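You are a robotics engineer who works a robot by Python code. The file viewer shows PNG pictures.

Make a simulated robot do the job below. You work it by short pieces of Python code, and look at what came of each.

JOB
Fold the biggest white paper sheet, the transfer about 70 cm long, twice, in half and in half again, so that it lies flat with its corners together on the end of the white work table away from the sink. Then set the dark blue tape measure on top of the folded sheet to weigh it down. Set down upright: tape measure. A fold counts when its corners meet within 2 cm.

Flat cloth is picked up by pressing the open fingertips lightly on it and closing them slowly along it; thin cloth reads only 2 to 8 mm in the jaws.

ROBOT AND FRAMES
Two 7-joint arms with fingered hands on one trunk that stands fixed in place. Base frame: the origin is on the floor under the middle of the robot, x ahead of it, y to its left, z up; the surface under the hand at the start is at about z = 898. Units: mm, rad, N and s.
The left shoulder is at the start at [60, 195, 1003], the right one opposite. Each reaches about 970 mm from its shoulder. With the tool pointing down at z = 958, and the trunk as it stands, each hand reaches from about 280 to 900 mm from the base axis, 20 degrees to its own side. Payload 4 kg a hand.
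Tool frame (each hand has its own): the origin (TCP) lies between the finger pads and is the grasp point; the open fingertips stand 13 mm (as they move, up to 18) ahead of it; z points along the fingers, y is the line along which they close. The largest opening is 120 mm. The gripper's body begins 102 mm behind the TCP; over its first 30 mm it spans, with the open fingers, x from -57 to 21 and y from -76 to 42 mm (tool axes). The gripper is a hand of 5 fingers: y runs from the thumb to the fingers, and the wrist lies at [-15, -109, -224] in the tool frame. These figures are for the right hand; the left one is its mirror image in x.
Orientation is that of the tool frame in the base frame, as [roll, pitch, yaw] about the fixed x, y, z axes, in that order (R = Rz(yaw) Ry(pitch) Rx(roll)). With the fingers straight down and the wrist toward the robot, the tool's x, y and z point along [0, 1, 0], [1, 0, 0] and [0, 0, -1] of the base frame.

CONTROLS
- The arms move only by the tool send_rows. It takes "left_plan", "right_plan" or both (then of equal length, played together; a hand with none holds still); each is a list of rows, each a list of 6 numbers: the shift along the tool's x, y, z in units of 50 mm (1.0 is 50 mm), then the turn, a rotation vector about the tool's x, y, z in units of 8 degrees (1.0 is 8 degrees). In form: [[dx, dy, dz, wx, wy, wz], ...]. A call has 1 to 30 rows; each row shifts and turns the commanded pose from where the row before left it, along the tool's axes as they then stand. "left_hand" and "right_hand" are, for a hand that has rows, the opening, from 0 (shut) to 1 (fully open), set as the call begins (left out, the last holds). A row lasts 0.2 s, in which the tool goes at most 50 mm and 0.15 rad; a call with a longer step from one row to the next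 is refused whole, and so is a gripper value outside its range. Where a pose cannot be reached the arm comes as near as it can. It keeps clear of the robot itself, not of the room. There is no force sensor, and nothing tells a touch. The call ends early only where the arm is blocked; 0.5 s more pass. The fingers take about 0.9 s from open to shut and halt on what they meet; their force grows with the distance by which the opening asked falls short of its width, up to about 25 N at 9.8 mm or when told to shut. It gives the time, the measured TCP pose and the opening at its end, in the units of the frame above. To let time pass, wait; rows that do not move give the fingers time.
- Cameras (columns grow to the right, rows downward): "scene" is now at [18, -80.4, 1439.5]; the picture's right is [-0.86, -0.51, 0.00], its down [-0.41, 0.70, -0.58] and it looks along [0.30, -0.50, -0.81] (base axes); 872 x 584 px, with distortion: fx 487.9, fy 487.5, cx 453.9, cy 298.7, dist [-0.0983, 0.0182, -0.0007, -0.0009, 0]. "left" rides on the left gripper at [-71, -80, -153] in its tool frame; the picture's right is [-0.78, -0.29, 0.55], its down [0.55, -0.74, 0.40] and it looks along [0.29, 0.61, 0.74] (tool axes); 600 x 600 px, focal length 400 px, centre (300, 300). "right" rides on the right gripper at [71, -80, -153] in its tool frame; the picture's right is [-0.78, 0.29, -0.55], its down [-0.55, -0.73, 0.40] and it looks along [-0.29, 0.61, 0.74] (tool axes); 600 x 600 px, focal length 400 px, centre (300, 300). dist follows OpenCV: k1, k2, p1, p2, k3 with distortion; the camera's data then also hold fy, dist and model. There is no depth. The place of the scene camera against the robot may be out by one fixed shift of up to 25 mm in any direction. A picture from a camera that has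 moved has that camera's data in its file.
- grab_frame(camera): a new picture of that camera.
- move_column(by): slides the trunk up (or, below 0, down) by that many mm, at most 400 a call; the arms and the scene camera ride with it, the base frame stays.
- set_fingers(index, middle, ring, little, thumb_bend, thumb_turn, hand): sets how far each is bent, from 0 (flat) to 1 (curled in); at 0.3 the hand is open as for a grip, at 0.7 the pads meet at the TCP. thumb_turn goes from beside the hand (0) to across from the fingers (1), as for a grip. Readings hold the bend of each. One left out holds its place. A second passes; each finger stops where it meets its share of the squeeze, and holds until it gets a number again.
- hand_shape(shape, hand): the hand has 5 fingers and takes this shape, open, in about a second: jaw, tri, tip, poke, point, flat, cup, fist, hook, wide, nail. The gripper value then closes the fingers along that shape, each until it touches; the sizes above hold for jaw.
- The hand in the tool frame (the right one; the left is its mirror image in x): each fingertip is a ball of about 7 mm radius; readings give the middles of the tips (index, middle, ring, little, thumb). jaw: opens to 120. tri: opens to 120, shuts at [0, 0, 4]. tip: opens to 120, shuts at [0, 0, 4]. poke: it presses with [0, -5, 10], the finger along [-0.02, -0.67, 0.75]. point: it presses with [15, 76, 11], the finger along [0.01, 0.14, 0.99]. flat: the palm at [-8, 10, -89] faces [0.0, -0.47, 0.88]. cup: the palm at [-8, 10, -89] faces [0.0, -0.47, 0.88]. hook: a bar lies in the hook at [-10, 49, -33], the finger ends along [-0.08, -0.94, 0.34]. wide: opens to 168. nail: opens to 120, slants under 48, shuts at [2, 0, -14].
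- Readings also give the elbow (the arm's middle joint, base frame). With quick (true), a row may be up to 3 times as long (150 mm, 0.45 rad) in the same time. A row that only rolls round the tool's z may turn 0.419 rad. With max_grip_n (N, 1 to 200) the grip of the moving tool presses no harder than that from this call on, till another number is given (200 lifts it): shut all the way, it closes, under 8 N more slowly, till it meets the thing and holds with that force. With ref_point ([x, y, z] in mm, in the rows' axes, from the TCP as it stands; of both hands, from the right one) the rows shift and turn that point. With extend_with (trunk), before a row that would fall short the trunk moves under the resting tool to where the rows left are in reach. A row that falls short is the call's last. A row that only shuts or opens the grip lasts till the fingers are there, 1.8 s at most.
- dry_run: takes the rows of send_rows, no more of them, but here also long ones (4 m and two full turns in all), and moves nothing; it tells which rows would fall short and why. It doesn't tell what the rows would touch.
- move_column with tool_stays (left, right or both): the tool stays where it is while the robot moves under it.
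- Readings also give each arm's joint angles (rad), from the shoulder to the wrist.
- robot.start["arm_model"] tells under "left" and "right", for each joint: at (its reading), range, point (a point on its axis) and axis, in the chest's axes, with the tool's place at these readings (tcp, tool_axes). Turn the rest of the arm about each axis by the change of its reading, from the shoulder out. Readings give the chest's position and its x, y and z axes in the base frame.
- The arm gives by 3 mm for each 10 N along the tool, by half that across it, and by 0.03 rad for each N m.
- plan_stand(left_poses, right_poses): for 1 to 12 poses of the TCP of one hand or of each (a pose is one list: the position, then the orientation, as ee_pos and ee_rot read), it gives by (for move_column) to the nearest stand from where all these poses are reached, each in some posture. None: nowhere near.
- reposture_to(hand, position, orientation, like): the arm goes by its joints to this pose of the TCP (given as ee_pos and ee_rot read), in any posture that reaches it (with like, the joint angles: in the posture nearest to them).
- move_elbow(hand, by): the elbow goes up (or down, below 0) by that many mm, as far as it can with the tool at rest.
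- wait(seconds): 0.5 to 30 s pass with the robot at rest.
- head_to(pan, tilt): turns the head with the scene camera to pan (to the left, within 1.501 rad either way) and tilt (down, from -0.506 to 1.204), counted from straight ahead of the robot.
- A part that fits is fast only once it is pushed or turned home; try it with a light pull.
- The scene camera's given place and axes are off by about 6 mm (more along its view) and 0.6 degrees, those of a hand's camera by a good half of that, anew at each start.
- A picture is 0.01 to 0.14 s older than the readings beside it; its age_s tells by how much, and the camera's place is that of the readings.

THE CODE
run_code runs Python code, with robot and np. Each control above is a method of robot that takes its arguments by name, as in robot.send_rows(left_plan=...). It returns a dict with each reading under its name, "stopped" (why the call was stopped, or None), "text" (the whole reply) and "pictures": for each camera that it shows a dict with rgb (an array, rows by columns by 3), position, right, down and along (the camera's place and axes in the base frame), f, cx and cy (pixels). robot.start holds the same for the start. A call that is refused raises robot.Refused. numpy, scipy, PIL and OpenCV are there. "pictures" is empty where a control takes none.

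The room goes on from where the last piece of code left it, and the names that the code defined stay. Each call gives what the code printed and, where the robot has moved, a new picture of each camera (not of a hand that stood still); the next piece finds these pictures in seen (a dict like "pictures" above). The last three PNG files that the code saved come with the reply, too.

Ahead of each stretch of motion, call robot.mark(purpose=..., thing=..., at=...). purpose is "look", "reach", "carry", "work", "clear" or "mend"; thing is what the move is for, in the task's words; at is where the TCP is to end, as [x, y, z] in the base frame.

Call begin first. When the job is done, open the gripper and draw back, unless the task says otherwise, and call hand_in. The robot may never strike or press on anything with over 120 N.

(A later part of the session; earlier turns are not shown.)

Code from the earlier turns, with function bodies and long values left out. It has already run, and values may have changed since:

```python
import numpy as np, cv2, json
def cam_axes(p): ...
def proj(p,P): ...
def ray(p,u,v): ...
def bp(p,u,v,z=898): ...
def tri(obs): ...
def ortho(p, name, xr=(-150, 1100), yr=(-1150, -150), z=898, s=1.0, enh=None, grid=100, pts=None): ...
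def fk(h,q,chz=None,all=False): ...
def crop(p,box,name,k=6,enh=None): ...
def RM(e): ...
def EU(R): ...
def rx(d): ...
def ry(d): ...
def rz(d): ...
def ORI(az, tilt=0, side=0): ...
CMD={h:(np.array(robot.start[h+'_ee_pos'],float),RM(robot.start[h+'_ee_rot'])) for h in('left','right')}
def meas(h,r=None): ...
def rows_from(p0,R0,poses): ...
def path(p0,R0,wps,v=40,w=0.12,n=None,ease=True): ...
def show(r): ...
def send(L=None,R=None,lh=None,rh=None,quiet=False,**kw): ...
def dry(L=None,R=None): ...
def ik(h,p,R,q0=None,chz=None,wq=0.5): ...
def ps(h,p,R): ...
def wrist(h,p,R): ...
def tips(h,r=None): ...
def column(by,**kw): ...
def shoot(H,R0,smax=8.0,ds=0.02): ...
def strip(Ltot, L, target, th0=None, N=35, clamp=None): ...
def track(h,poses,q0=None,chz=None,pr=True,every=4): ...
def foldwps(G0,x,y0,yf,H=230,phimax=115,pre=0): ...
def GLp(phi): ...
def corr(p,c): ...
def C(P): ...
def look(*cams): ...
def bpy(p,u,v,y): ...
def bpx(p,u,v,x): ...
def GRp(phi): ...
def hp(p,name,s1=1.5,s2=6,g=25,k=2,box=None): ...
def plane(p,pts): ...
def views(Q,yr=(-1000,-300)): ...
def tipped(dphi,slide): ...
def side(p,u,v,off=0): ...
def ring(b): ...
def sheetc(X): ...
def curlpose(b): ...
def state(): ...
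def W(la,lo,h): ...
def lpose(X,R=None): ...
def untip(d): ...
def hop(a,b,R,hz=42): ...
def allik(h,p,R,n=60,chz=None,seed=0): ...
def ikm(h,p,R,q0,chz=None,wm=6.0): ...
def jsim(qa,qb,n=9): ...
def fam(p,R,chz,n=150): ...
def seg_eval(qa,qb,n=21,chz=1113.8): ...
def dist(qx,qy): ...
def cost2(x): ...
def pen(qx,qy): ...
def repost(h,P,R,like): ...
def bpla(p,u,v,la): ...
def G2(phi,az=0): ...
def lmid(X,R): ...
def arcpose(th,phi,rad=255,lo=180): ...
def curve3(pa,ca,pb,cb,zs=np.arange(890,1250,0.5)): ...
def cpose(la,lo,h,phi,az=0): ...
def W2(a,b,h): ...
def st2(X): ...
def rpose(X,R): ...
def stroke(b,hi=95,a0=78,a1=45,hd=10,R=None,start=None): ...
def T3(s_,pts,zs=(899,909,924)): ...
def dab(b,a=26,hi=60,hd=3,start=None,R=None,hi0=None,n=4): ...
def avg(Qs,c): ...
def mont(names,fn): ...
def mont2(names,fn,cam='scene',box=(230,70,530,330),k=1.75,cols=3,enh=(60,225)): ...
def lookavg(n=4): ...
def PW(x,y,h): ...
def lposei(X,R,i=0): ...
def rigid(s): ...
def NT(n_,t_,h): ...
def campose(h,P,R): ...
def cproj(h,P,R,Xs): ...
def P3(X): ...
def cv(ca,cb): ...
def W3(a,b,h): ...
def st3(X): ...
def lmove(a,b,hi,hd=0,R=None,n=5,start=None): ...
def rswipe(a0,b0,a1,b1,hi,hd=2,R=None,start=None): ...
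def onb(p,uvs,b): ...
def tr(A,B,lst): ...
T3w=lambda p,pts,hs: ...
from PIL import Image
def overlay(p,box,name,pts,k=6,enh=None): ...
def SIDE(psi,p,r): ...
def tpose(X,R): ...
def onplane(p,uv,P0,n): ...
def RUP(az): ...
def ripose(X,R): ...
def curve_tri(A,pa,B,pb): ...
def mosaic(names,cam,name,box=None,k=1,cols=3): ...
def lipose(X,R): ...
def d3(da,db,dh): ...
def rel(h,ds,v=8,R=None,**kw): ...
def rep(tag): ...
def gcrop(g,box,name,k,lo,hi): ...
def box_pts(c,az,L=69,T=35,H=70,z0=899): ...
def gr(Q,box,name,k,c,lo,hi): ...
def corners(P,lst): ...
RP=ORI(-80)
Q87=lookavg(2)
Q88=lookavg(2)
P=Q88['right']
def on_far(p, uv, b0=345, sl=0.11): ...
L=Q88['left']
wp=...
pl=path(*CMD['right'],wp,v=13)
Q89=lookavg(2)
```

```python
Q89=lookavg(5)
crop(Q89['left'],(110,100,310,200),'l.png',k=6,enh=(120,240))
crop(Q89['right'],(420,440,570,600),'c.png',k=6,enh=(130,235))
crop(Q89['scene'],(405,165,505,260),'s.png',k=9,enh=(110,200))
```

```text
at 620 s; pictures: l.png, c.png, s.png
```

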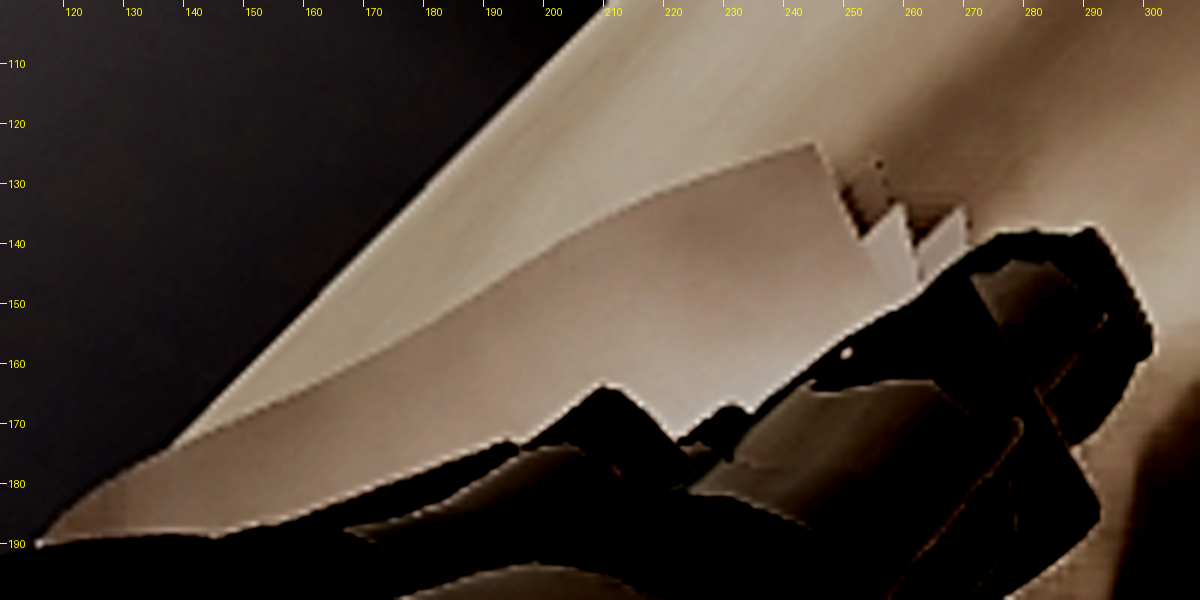

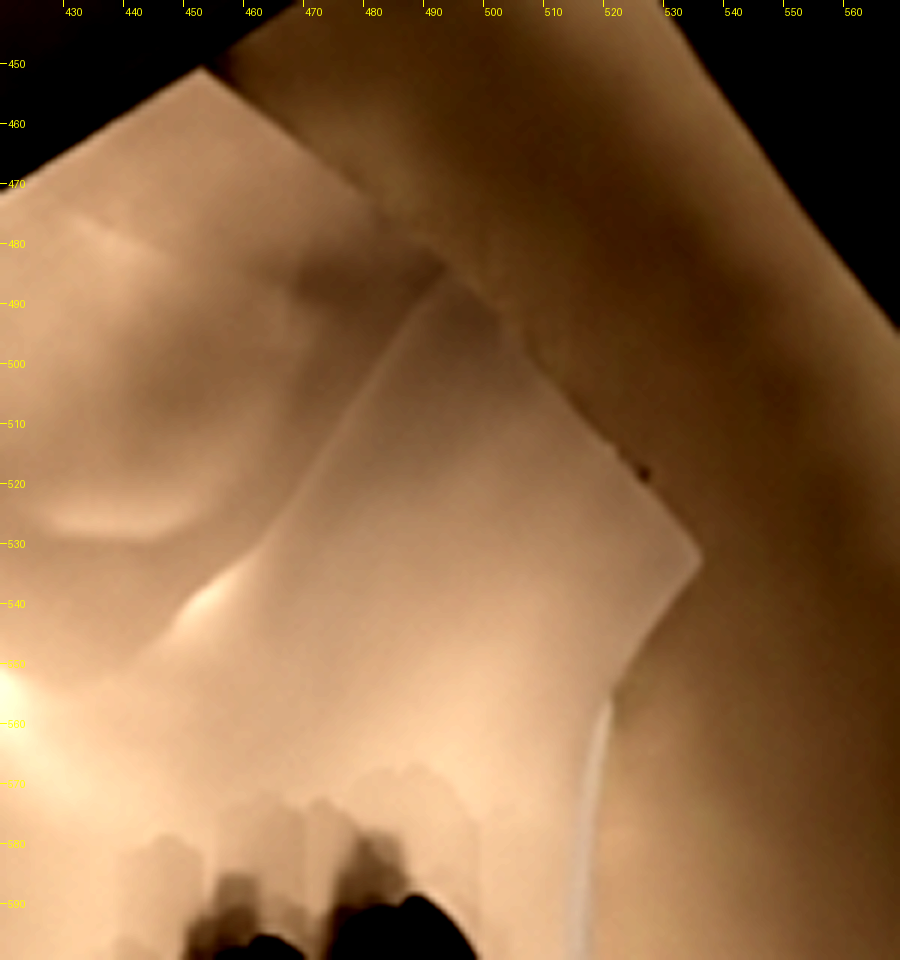

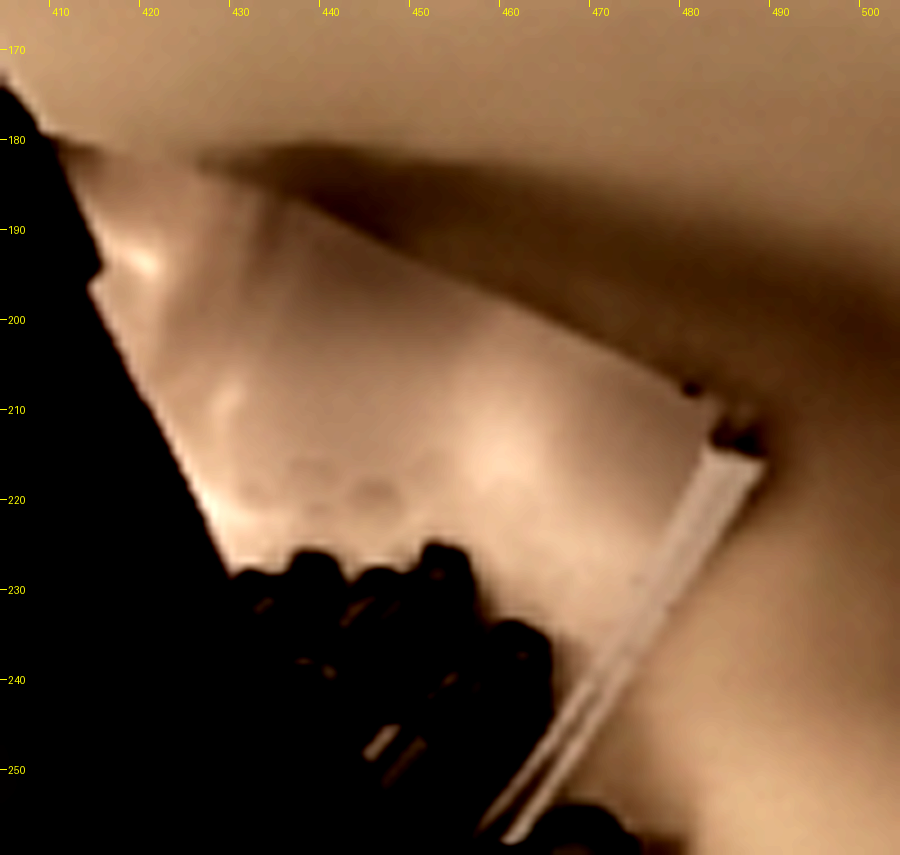

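```python
L,P,S=Q89['left'],Q89['right'],Q89['scene']
tr(L,P,[('B2c',(245,123),(536.5,532.5))])
tr(L,S,[('B2c',(245,123),(485,210)),('T2c',(260,133),(485.5,215)),('B1c',(270,133.5),(490,216))])
tr(P,S,[('B2c',(536.5,532.5),(485,210)),('kink',(494,484),(435,186))])
print(curve_tri(P,[(455,452),(475,468),(494,484),(510,502),(525,518)],L,[(116,190),(125,181),(138,173),(160,163),(180,154),(200,142),(220,131),(245,123)]))
T3w(P,[('c1top',(189,235)),('c1low',(198,239)),('edge',(233,293)),('edge2',(283,325)),('cr1top',(0,457)),('cr1low',(0,418))],[0,10,20,30,40])
```

```text
B2c [240.6 337.3  15.6] [[0.2, 0.5], [0.5, -0.0]]
B2c [240.6 336.9  16.1] [[-0.6, 0.4], [0.2, 0.1]]
T2c [239.7 339.6   4.5] [[-1.5, 0.9], [0.6, 0.3]]
B1c [247.5 345.3  -2.7] [[-0.1, 0.1], [0.0, 0.0]]
B2c [240.5 336.4  16. ] [[0.2, -0.3], [-0.1, 0.1]]
kink [234.7 240.2  49. ] [[0.4, -0.4], [-0.1, 0.2]]
(455, 452) [251.2 227.1  38.9] 27.3 [116. 190.]
(475, 468) [242.4 233.7  43.5] 10.9 [116. 190.]
(494, 484) [235.9 243.4  46.4] 0.2 [121. 185.]
(510, 502) [234.4 266.9  41.2] 0.1 [148. 168.]
(525, 518) [236.9 299.7  30.2] 0.1 [193. 146.]
[(np.float64(27.299999999999997), array([251.2, 227.1,  38.9]), array([116., 190.])), (np.float64(10.899999999999999), array([242.4, 233.7,  43.5]), array([116., 190.])), (np.float64(0.2), array([235.9, 243.4,  46.4]), array([121., 185.])), (np.float64(0.1), array([234.4, 266.9,  41.2]), array([148., 168.])), (np.float64(0.1), array([236.9, 299.7,  30.2]), array([193., 146.]))]
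c1top [[298.0, 8.0, 0.0], [290.0, 8.0, 10.0], [282.0, 8.0, 20.0], [274.0, 9.0, 30.0], [266.0, 9.0, 40.0]]
c1low [[299.0, 14.0, 0.0], [291.0, 14.0, 10.0], [283.0, 14.0, 20.0], [275.0, 14.0, 30.0], [267.0, 14.0, 40.0]]
edge [[279.0, 50.0, 0.0], [272.0, 49.0, 10.0], [265.0, 47.0, 20.0], [258.0, 45.0, 30.0], [251.0, 43.0, 40.0]]
edge2 [[280.0, 90.0, 0.0], [273.0, 86.0, 10.0], [266.0, 83.0, 20.0], [259.0, 79.0, 30.0], [251.0, 75.0, 40.0]]
cr1top [[148.0, -0.0, 0.0], [148.0, 0.0, 10.0], [147.0, 1.0, 20.0], [146.0, 2.0, 30.0], [145.0, 2.0, 40.0]]
cr1low [[161.0, -10.0, 0.0], [159.0, -9.0, 10.0], [158.0, -8.0, 20.0], [156.0, -6.0, 30.0], [155.0, -5.0, 40.0]]
at 620 s; pictures: none, as the robot has not moved
```

```python
wp=[tpose(W3(210.5,81,7),RP),tpose(W3(211.5,75,3),RP),tpose(W3(213,67,2.5),RP)]
pl=path(*CMD['right'],wp,v=4)
r=send(R=pl); rep('')
Q90=lookavg(3)
crop(Q90['left'],(110,100,310,200),'l.png',k=5,enh=(120,240))
crop(Q90['right'],(0,120,600,600),'e.png',k=2,enh=(100,240))
crop(Q90['scene'],(405,165,505,260),'s.png',k=7,enh=(110,200))
```

```text
left [ 309.6 -490.   848. ] [ 2.864 -0.031  0.104] w 45.6 err [1.9 1.  8.4] 1.0 q [-1.09  1.29  0.17  1.48 -0.01 -0.19 -0.41] elb [ 219.  -76. 1287.]
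right [ 561.3 -600.6  944.7] [-3.142e+00  2.000e-03  1.770e-01] w 22.5 err [-1.7 -0.7 -0.1] 0.2 q [-0.06  0.63 -0.72  1.74 -0.97  0.49  1.72] elb [ 290. -296. 1371.]
clock 621.5 chest [1.0, -2.2, 1123.0] stopped None
 [0.0, 0.0, 0.0, 0.0, 0.34, 0.0] [0.63, 0.63, 0.63, 0.67, 0.6, 1.0]
[[165.9, 317.2, 6.2], [182.1, 294.4, 6.2], [171.1, 271.1, 7.4], [144.7, 247.5, 14.5], [116.4, 348.1, 19.0]]
[[231.1, 60.2, 41.2], [231.4, 77.4, 41.8], [232.1, 94.2, 45.3], [229.6, 110.2, 61.1], [191.7, 67.5, 41.9]]
at 622 s; pictures: scene, right, l.png, e.png, s.png
```

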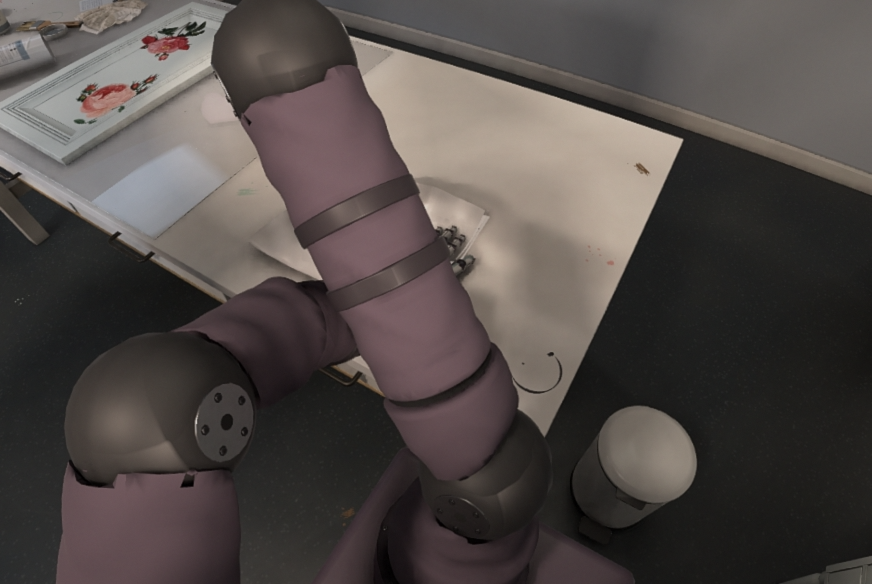

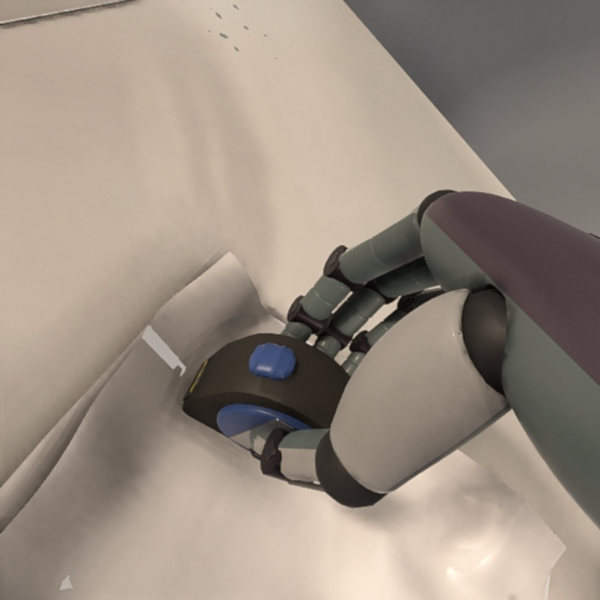

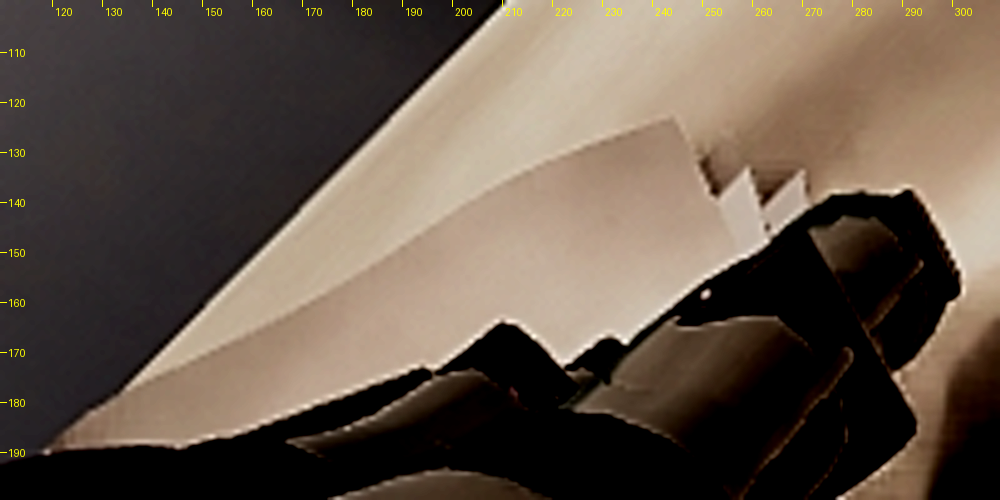

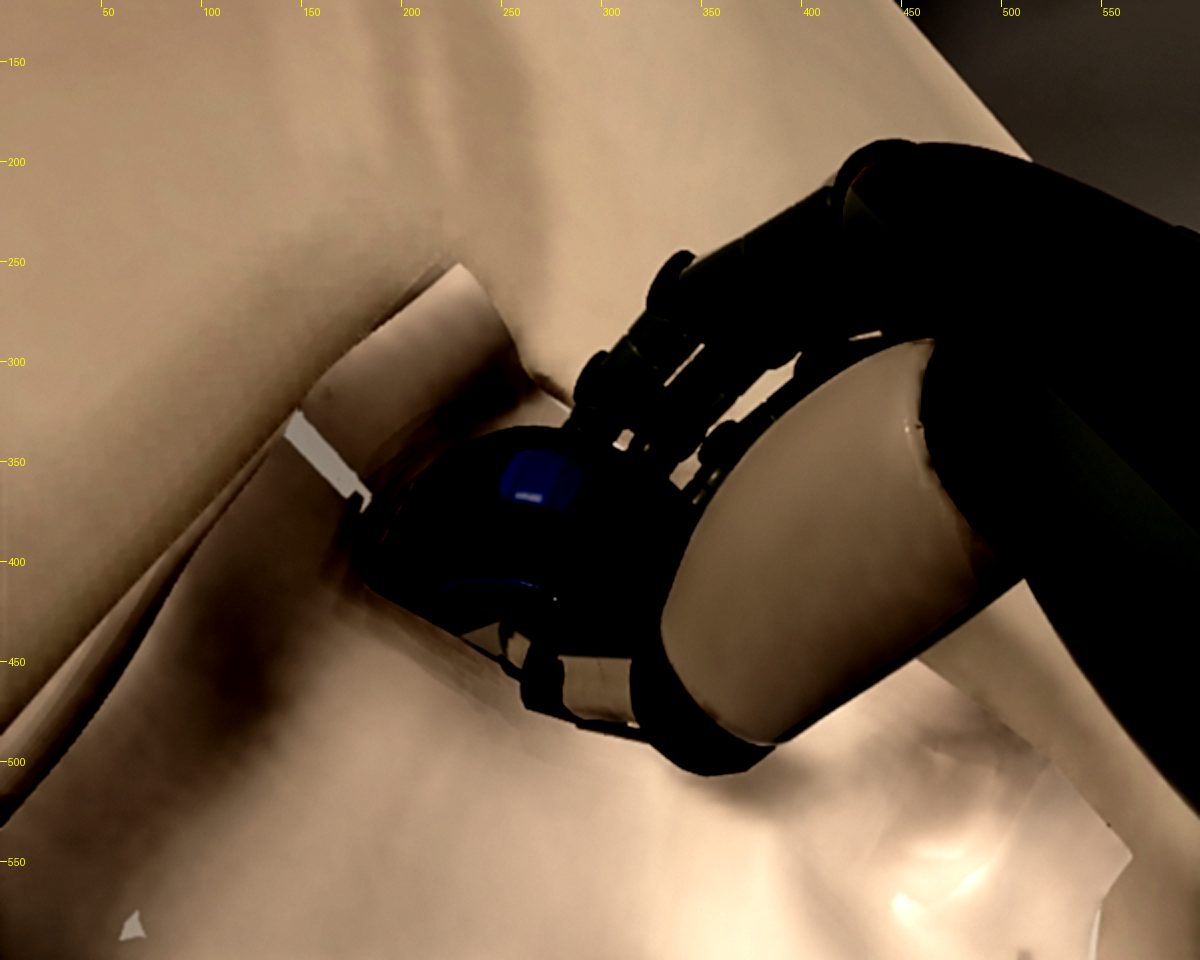

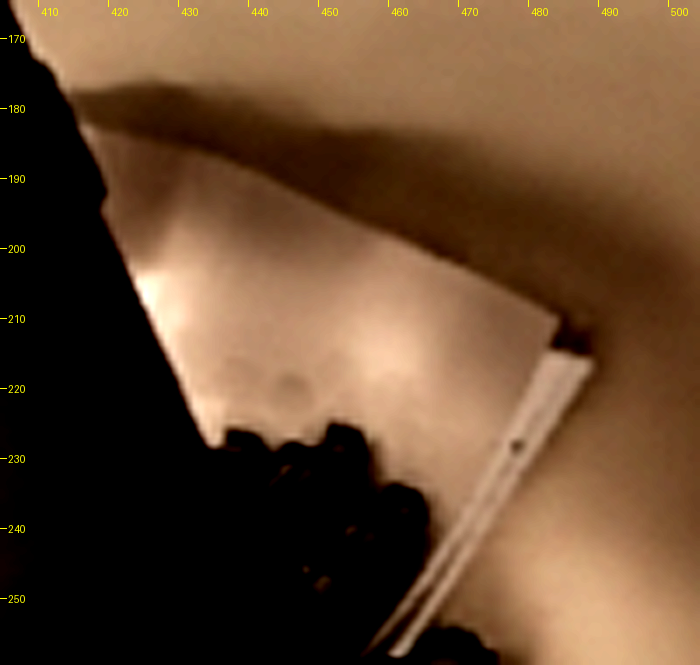

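```python
robot.mark(purpose='carry',thing='dark blue tape measure',at=tpose(W3(208,130,3),RP)[0].round().tolist())
wp=[tpose(W3(212,73,35),RP),tpose(W3(210,105,74),RP),tpose(W3(209,165,84),RP)]
pl=path(*CMD['right'],wp,v=20)
r=send(R=pl); rep('')
Q91=lookavg(3)
crop(Q91['left'],(110,100,310,200),'l.png',k=5,enh=(120,240))
crop(Q91['right'],(0,120,600,600),'e.png',k=2,enh=(100,240))
crop(Q91['scene'],(365,145,505,260),'s.png',k=6,enh=(110,200))
```

```text
left [ 309.6 -490.1  847.9] [ 2.863 -0.031  0.102] w 45.6 err [1.9 0.9 8.3] 1.0 q [-1.09  1.29  0.17  1.48 -0.01 -0.19 -0.41] elb [ 219.  -76. 1287.]
right [ 465.1 -615.6 1026.1] [3.14  0.    0.177] w 22.5 err [-0.7 -2.6 -0.2] 0.2 q [-0.22  0.26 -0.87  1.98 -1.13  0.57  1.67] elb [ 176. -314. 1435.]
clock 623.9 chest [1.0, -2.4, 1123.0] stopped None
 [0.0, 0.0, 0.0, 0.0, 0.34, 0.0] [0.63, 0.63, 0.63, 0.67, 0.6, 1.0]
[[165.9, 317.4, 6.2], [182.1, 294.7, 6.2], [171.2, 271.4, 7.4], [144.8, 247.7, 14.5], [116.3, 348.2, 18.9]]
[[230.3, 159.9, 122.3], [229.6, 173.9, 122.8], [229.8, 191.9, 127.0], [227.7, 207.6, 142.4], [189.6, 163.9, 123.6]]
at 624 s; pictures: scene, right, l.png, e.png, s.png
```

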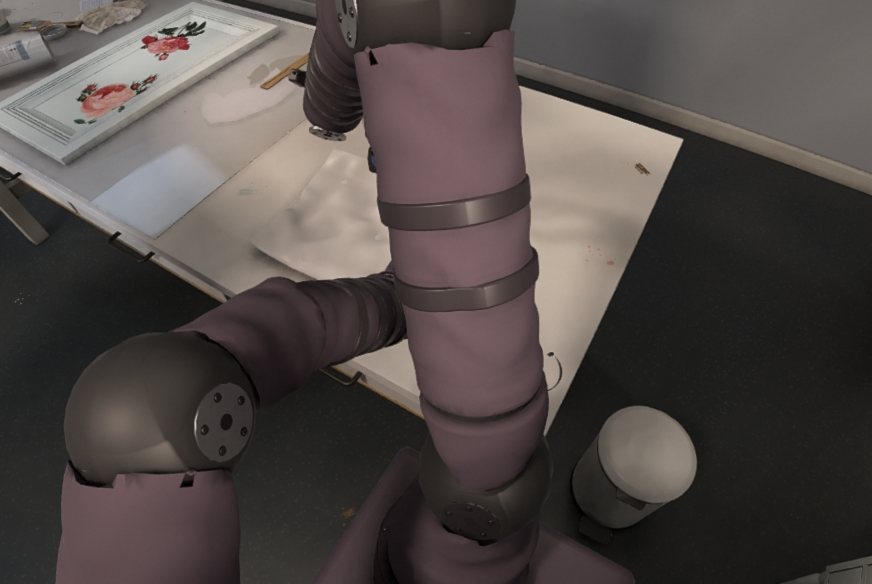

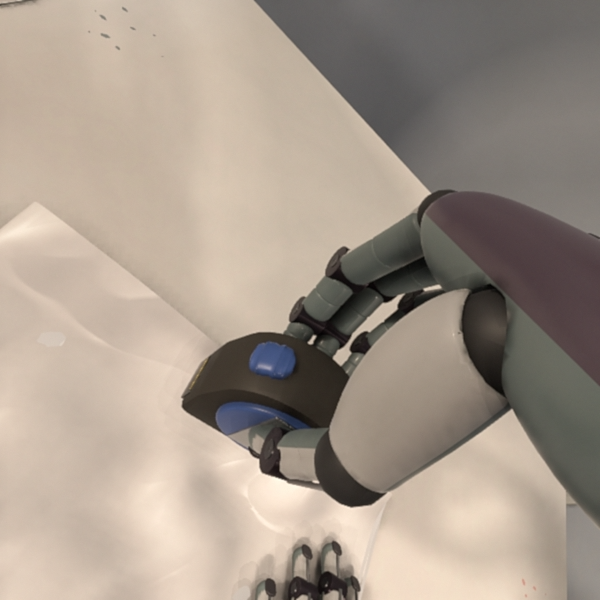

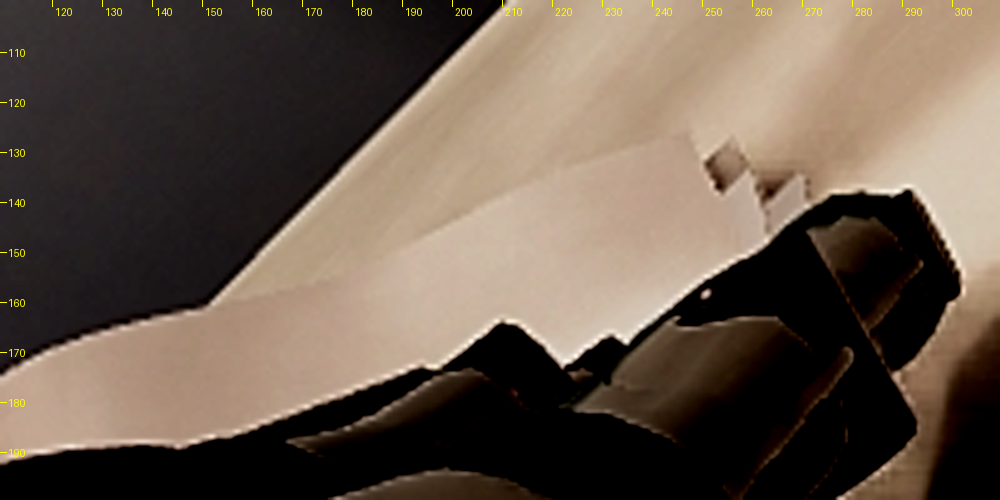

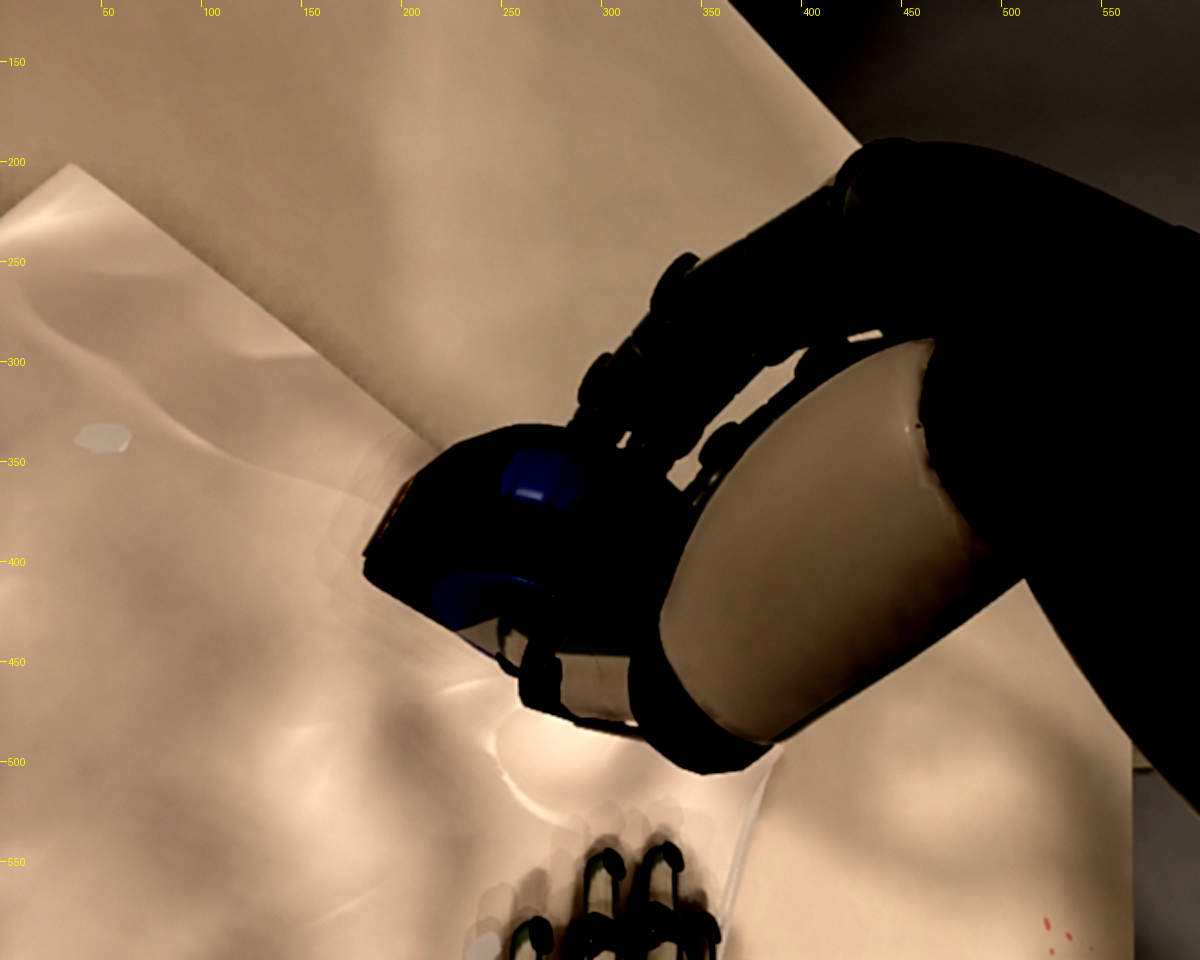

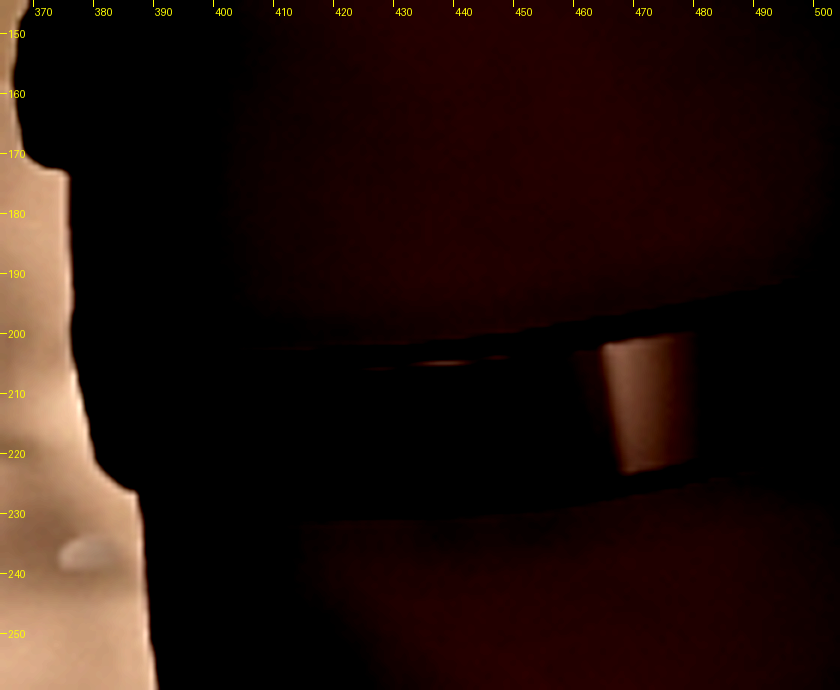

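```python
L,P,S=Q91['left'],Q91['right'],Q91['scene']
crop(S,(240,130,400,290),'s.png',k=6,enh=(120,215))
crop(L,(0,100,310,260),'l.png',k=3,enh=(100,240))
tr(P,S,[('c1top',(35,201),(336,150.5))])
```

```text
c1top [282.3   2.4  32.2] [[7.0, 0.1], [-1.7, 0.6]]
at 624 s; pictures: s.png, l.png
```

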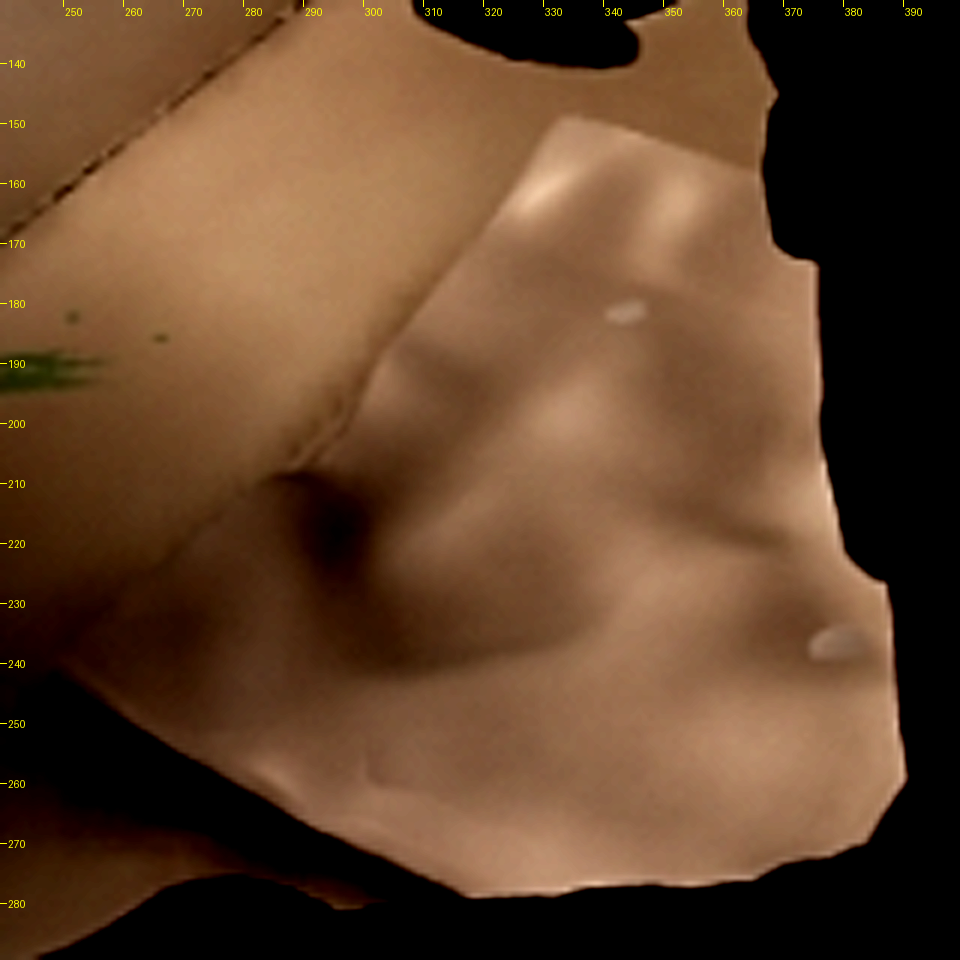

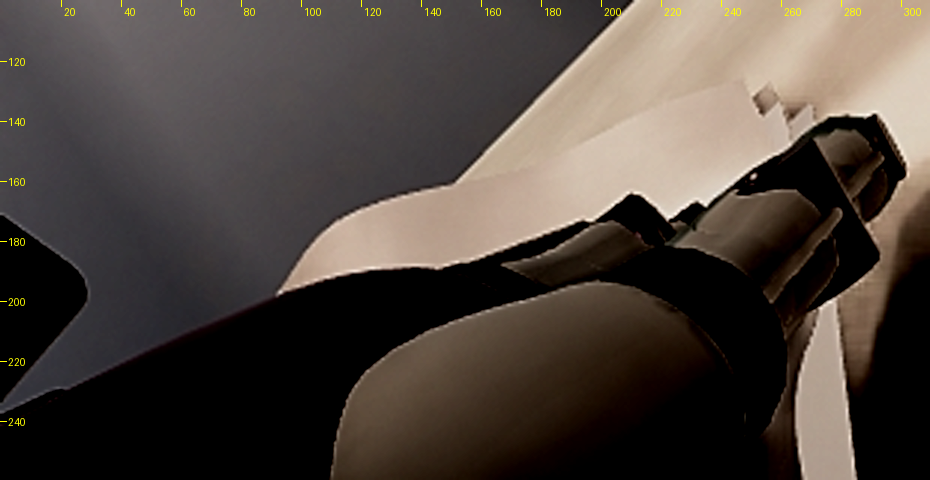

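```python
tr(P,S,[('c1top',(35,201),(333,149)),('p1',(50,338.5),(344,181.5)),('p2',(240,594),(378.5,237))])
curve_tri(P,[(80,234),(130,275),(170,308),(205,337)],S,[(333,149),(345,152),(365,157.5),(385,163)])
def on_a(p,uv,a0):
    d=np.array(p['along'])+np.array(p['right'])*(uv[0]-p['cx'])/p['f']+np.array(p['down'])*(uv[1]-p['cy'])/p['f']
    X0=np.array(st3(np.array(p['position'],float)),float); X1=np.array(st3(np.array(p['position'],float)+d*1000),float)
    t=(a0-X0[0])/(X1[0]-X0[0]); return (X0+t*(X1-X0)).round().tolist()
print([on_a(L,uv,238) for uv in [(247,125),(220,134),(180,154),(150,161),(125,166),(108,175),(92,197)]])
```

```text
c1top [273.8   5.   43.5] [[2.8, 0.0], [-0.7, 0.3]]
p1 [215.   57.3  22.2] [[2.1, -0.3], [-0.5, 0.2]]
p2 [120.4 200.   34.8] [[-42.2, 30.8], [11.0, -8.2]]
(80, 234) [265.5  35.8  51.6] 0.1 [343. 152.]
(130, 275) [256.4  72.   58.5] 0.0 [357. 155.]
(170, 308) [248.6 100.9  64.6] 0.1 [369. 158.]
(205, 337) [241.9 126.   69.7] 0.0 [379. 161.]
[[238.0, 338.0, 15.0], [238.0, 320.0, 23.0], [238.0, 289.0, 33.0], [238.0, 271.0, 43.0], [238.0, 256.0, 53.0], [238.0, 242.0, 57.0], [238.0, 221.0, 55.0]]
at 624 s; pictures: none, as the robot has not moved
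```

```python
robot.mark(purpose='work',thing='folded white sheet (smoothing it with the tape measure)',at=tpose(W3(211,160,9),RP)[0].round().tolist())
wp=[tpose(W3(213,232,78),RP),tpose(W3(214,243,52),RP),tpose(W3(214,228,20),RP),tpose(W3(213,200,11),RP),tpose(W3(211,160,9),RP)]
pl=path(*CMD['right'],wp,v=13)
print(len(pl),dry(R=pl)[:40])
r=send(R=pl); rep('')
Q92=lookavg(3)
crop(Q92['left'],(0,100,310,260),'l.png',k=3,enh=(100,240))
crop(Q92['right'],(0,60,600,600),'e.png',k=2,enh=(100,240))
```

```text
17 every row is in reach
right fingertips a
left [ 309.6 -490.1  847.9] [ 2.863 -0.034  0.103] w 45.6 err [1.9 0.9 8.3] 1.0 q [-1.09  1.29  0.17  1.48 -0.01 -0.19 -0.41] elb [ 219.  -76. 1287.]
right [ 470.6 -616.3  951.5] [-3.142e+00  2.000e-03  1.770e-01] w 22.3 err [-0.5 -2.2  0.2] 0.2 q [-0.1   0.43 -0.86  2.03 -1.33  0.38  1.95] elb [ 232. -314. 1409.]
clock 627.8 chest [1.0, -2.3, 1123.0] stopped None
 [0.0, 0.0, 0.0, 0.0, 0.34, 0.0] [0.63, 0.63, 0.64, 0.67, 0.6, 1.0]
[[165.9, 317.5, 6.2], [181.4, 295.1, 7.4], [171.2, 271.4, 7.5], [144.7, 247.8, 14.7], [116.4, 348.4, 18.8]]
[[231.9, 154.6, 47.7], [230.8, 169.9, 49.2], [230.8, 185.8, 51.7], [229.3, 202.3, 67.9], [191.2, 158.6, 49.0]]
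at 628 s; pictures: scene, right, l.png, e.png
```

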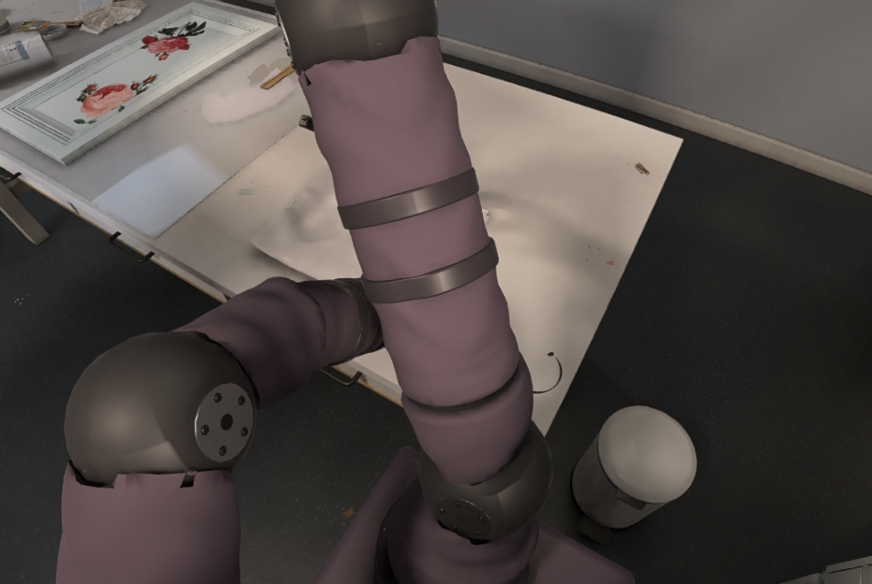

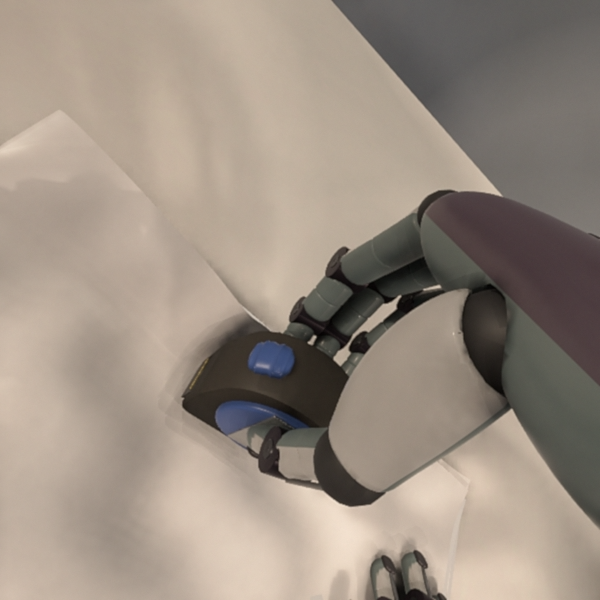

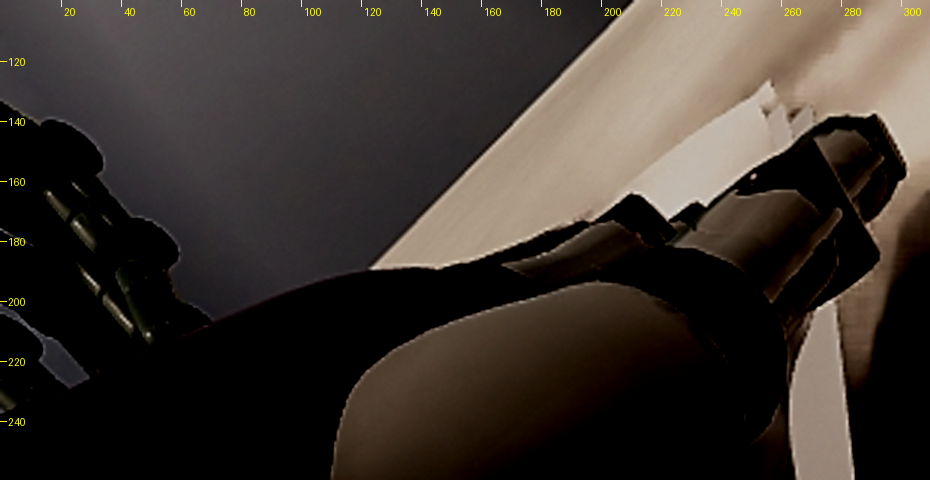

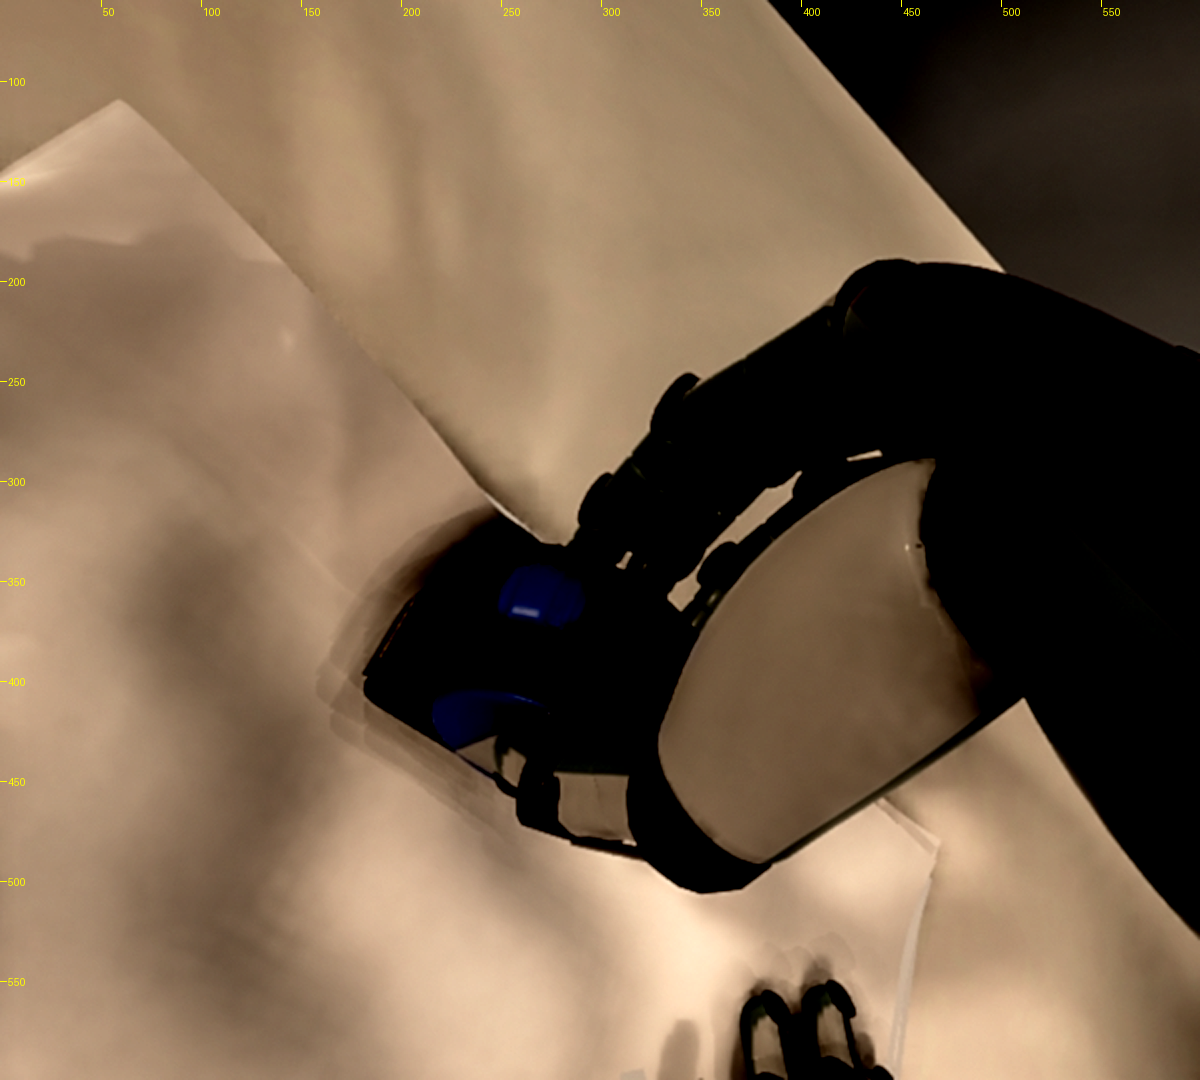

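```python
L,P,S=Q92['left'],Q92['right'],Q92['scene']
T3w(P,[('c1top',(59,108)),('e0',(140,190)),('e1',(200,255)),('e2',(240,303)),('cr1',(0,145))],[0,20,30,40,50,60])
crop(S,(240,130,400,290),'s.png',k=6,enh=(110,200))
crop(P,(420,430,520,580),'c.png',k=6,enh=(130,235))
```

```text
c1top [[316.0, -17.0, 0.0], [298.0, -7.0, 20.0], [289.0, -2.0, 30.0], [280.0, 3.0, 40.0], [271.0, 9.0, 50.0], [262.0, 14.0, 60.0]]
e0 [[301.0, 45.0, 0.0], [284.0, 49.0, 20.0], [276.0, 51.0, 30.0], [268.0, 53.0, 40.0], [259.0, 55.0, 50.0], [251.0, 57.0, 60.0]]
e1 [[286.0, 95.0, 0.0], [271.0, 94.0, 20.0], [263.0, 94.0, 30.0], [256.0, 94.0, 40.0], [248.0, 93.0, 50.0], [240.0, 93.0, 60.0]]
e2 [[273.0, 131.0, 0.0], [259.0, 127.0, 20.0], [252.0, 125.0, 30.0], [245.0, 122.0, 40.0], [238.0, 120.0, 50.0], [231.0, 118.0, 60.0]]
cr1 [[272.0, -18.0, 0.0], [258.0, -8.0, 20.0], [251.0, -2.0, 30.0], [244.0, 3.0, 40.0], [237.0, 8.0, 50.0], [230.0, 13.0, 60.0]]
at 628 s; pictures: s.png, c.png
```

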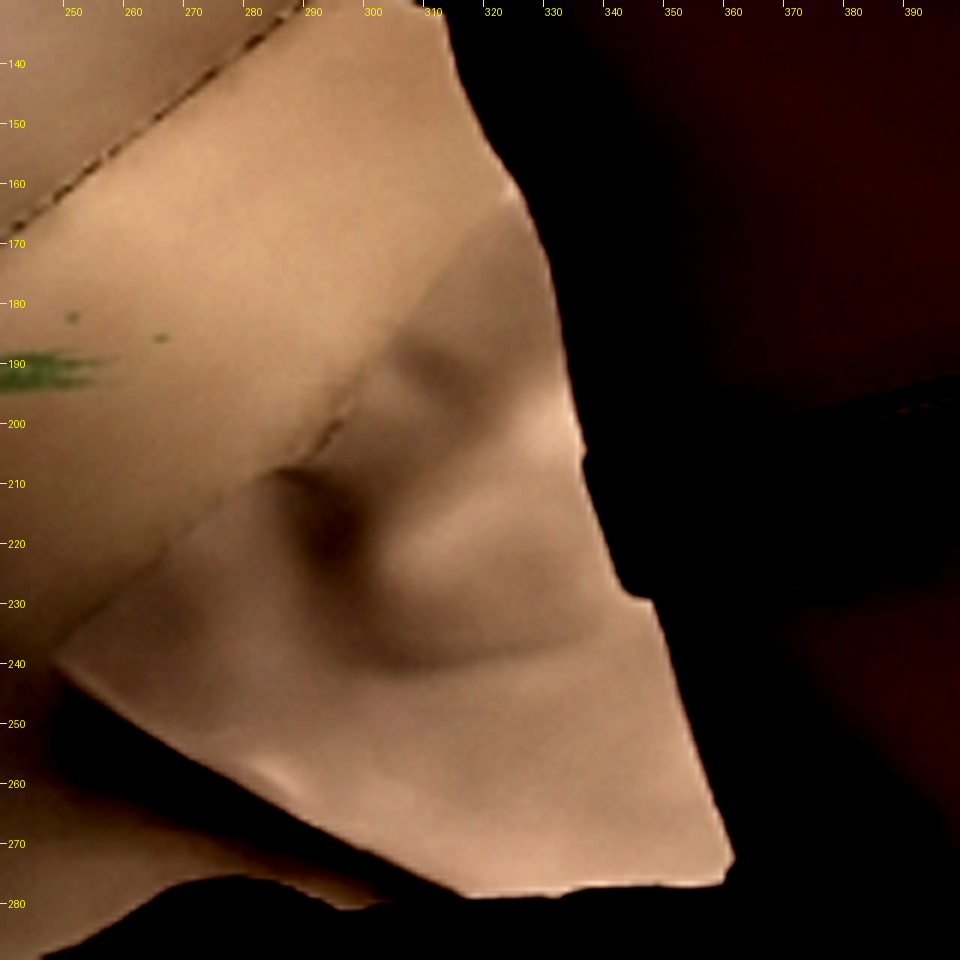

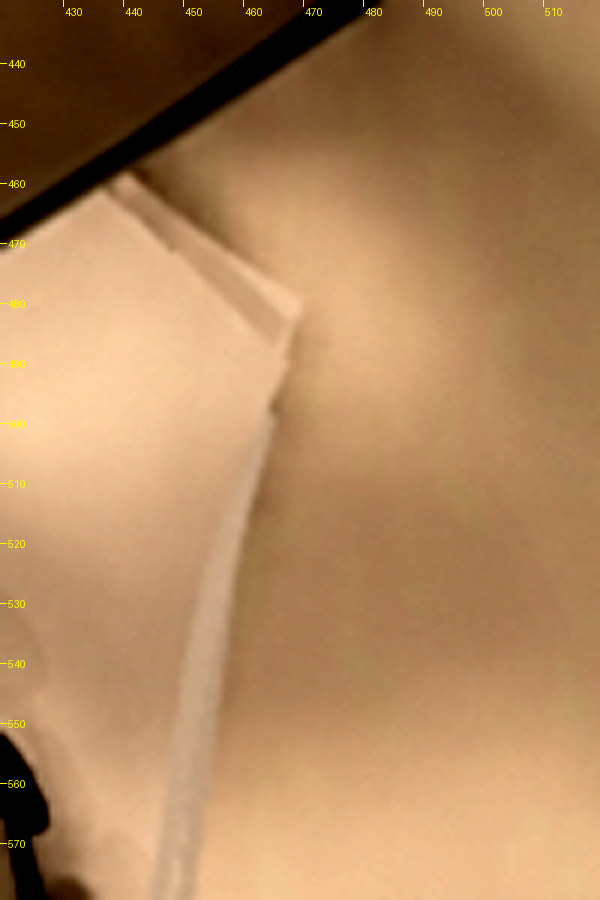

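```python
wp=[tpose(W3(213,128,8),RP)]
pl=path(*CMD['right'],wp,v=7)
r=send(R=pl); rep('')
Q93=lookavg(3)
crop(Q93['left'],(0,100,310,260),'l.png',k=3,enh=(100,240))
crop(Q93['right'],(0,60,600,600),'e.png',k=2,enh=(100,240))
```

```text
left [ 309.6 -490.1  847.9] [ 2.863 -0.033  0.103] w 45.6 err [1.9 0.9 8.3] 1.0 q [-1.09  1.29  0.17  1.48 -0.01 -0.19 -0.41] elb [ 219.  -76. 1287.]
right [ 501.2 -610.6  950.7] [-3.142  0.     0.177] w 22.3 err [-1.7 -0.1  0.4] 0.1 q [-0.07  0.48 -0.78  1.94 -1.22  0.42  1.88] elb [ 249. -308. 1400.]
clock 630.0 chest [1.1, -2.4, 1123.0] stopped None
 [0.0, 0.0, 0.0, 0.0, 0.34, 0.0] [0.63, 0.63, 0.64, 0.67, 0.6, 1.0]
[[165.9, 317.4, 6.2], [181.5, 295.1, 7.4], [171.2, 271.4, 7.4], [144.7, 247.8, 14.6], [116.4, 348.3, 18.8]]
[[231.6, 123.5, 46.9], [230.5, 138.8, 48.4], [230.5, 154.7, 50.8], [229.0, 171.2, 67.0], [190.9, 127.5, 48.2]]
at 630 s; pictures: scene, right, l.png, e.png
```

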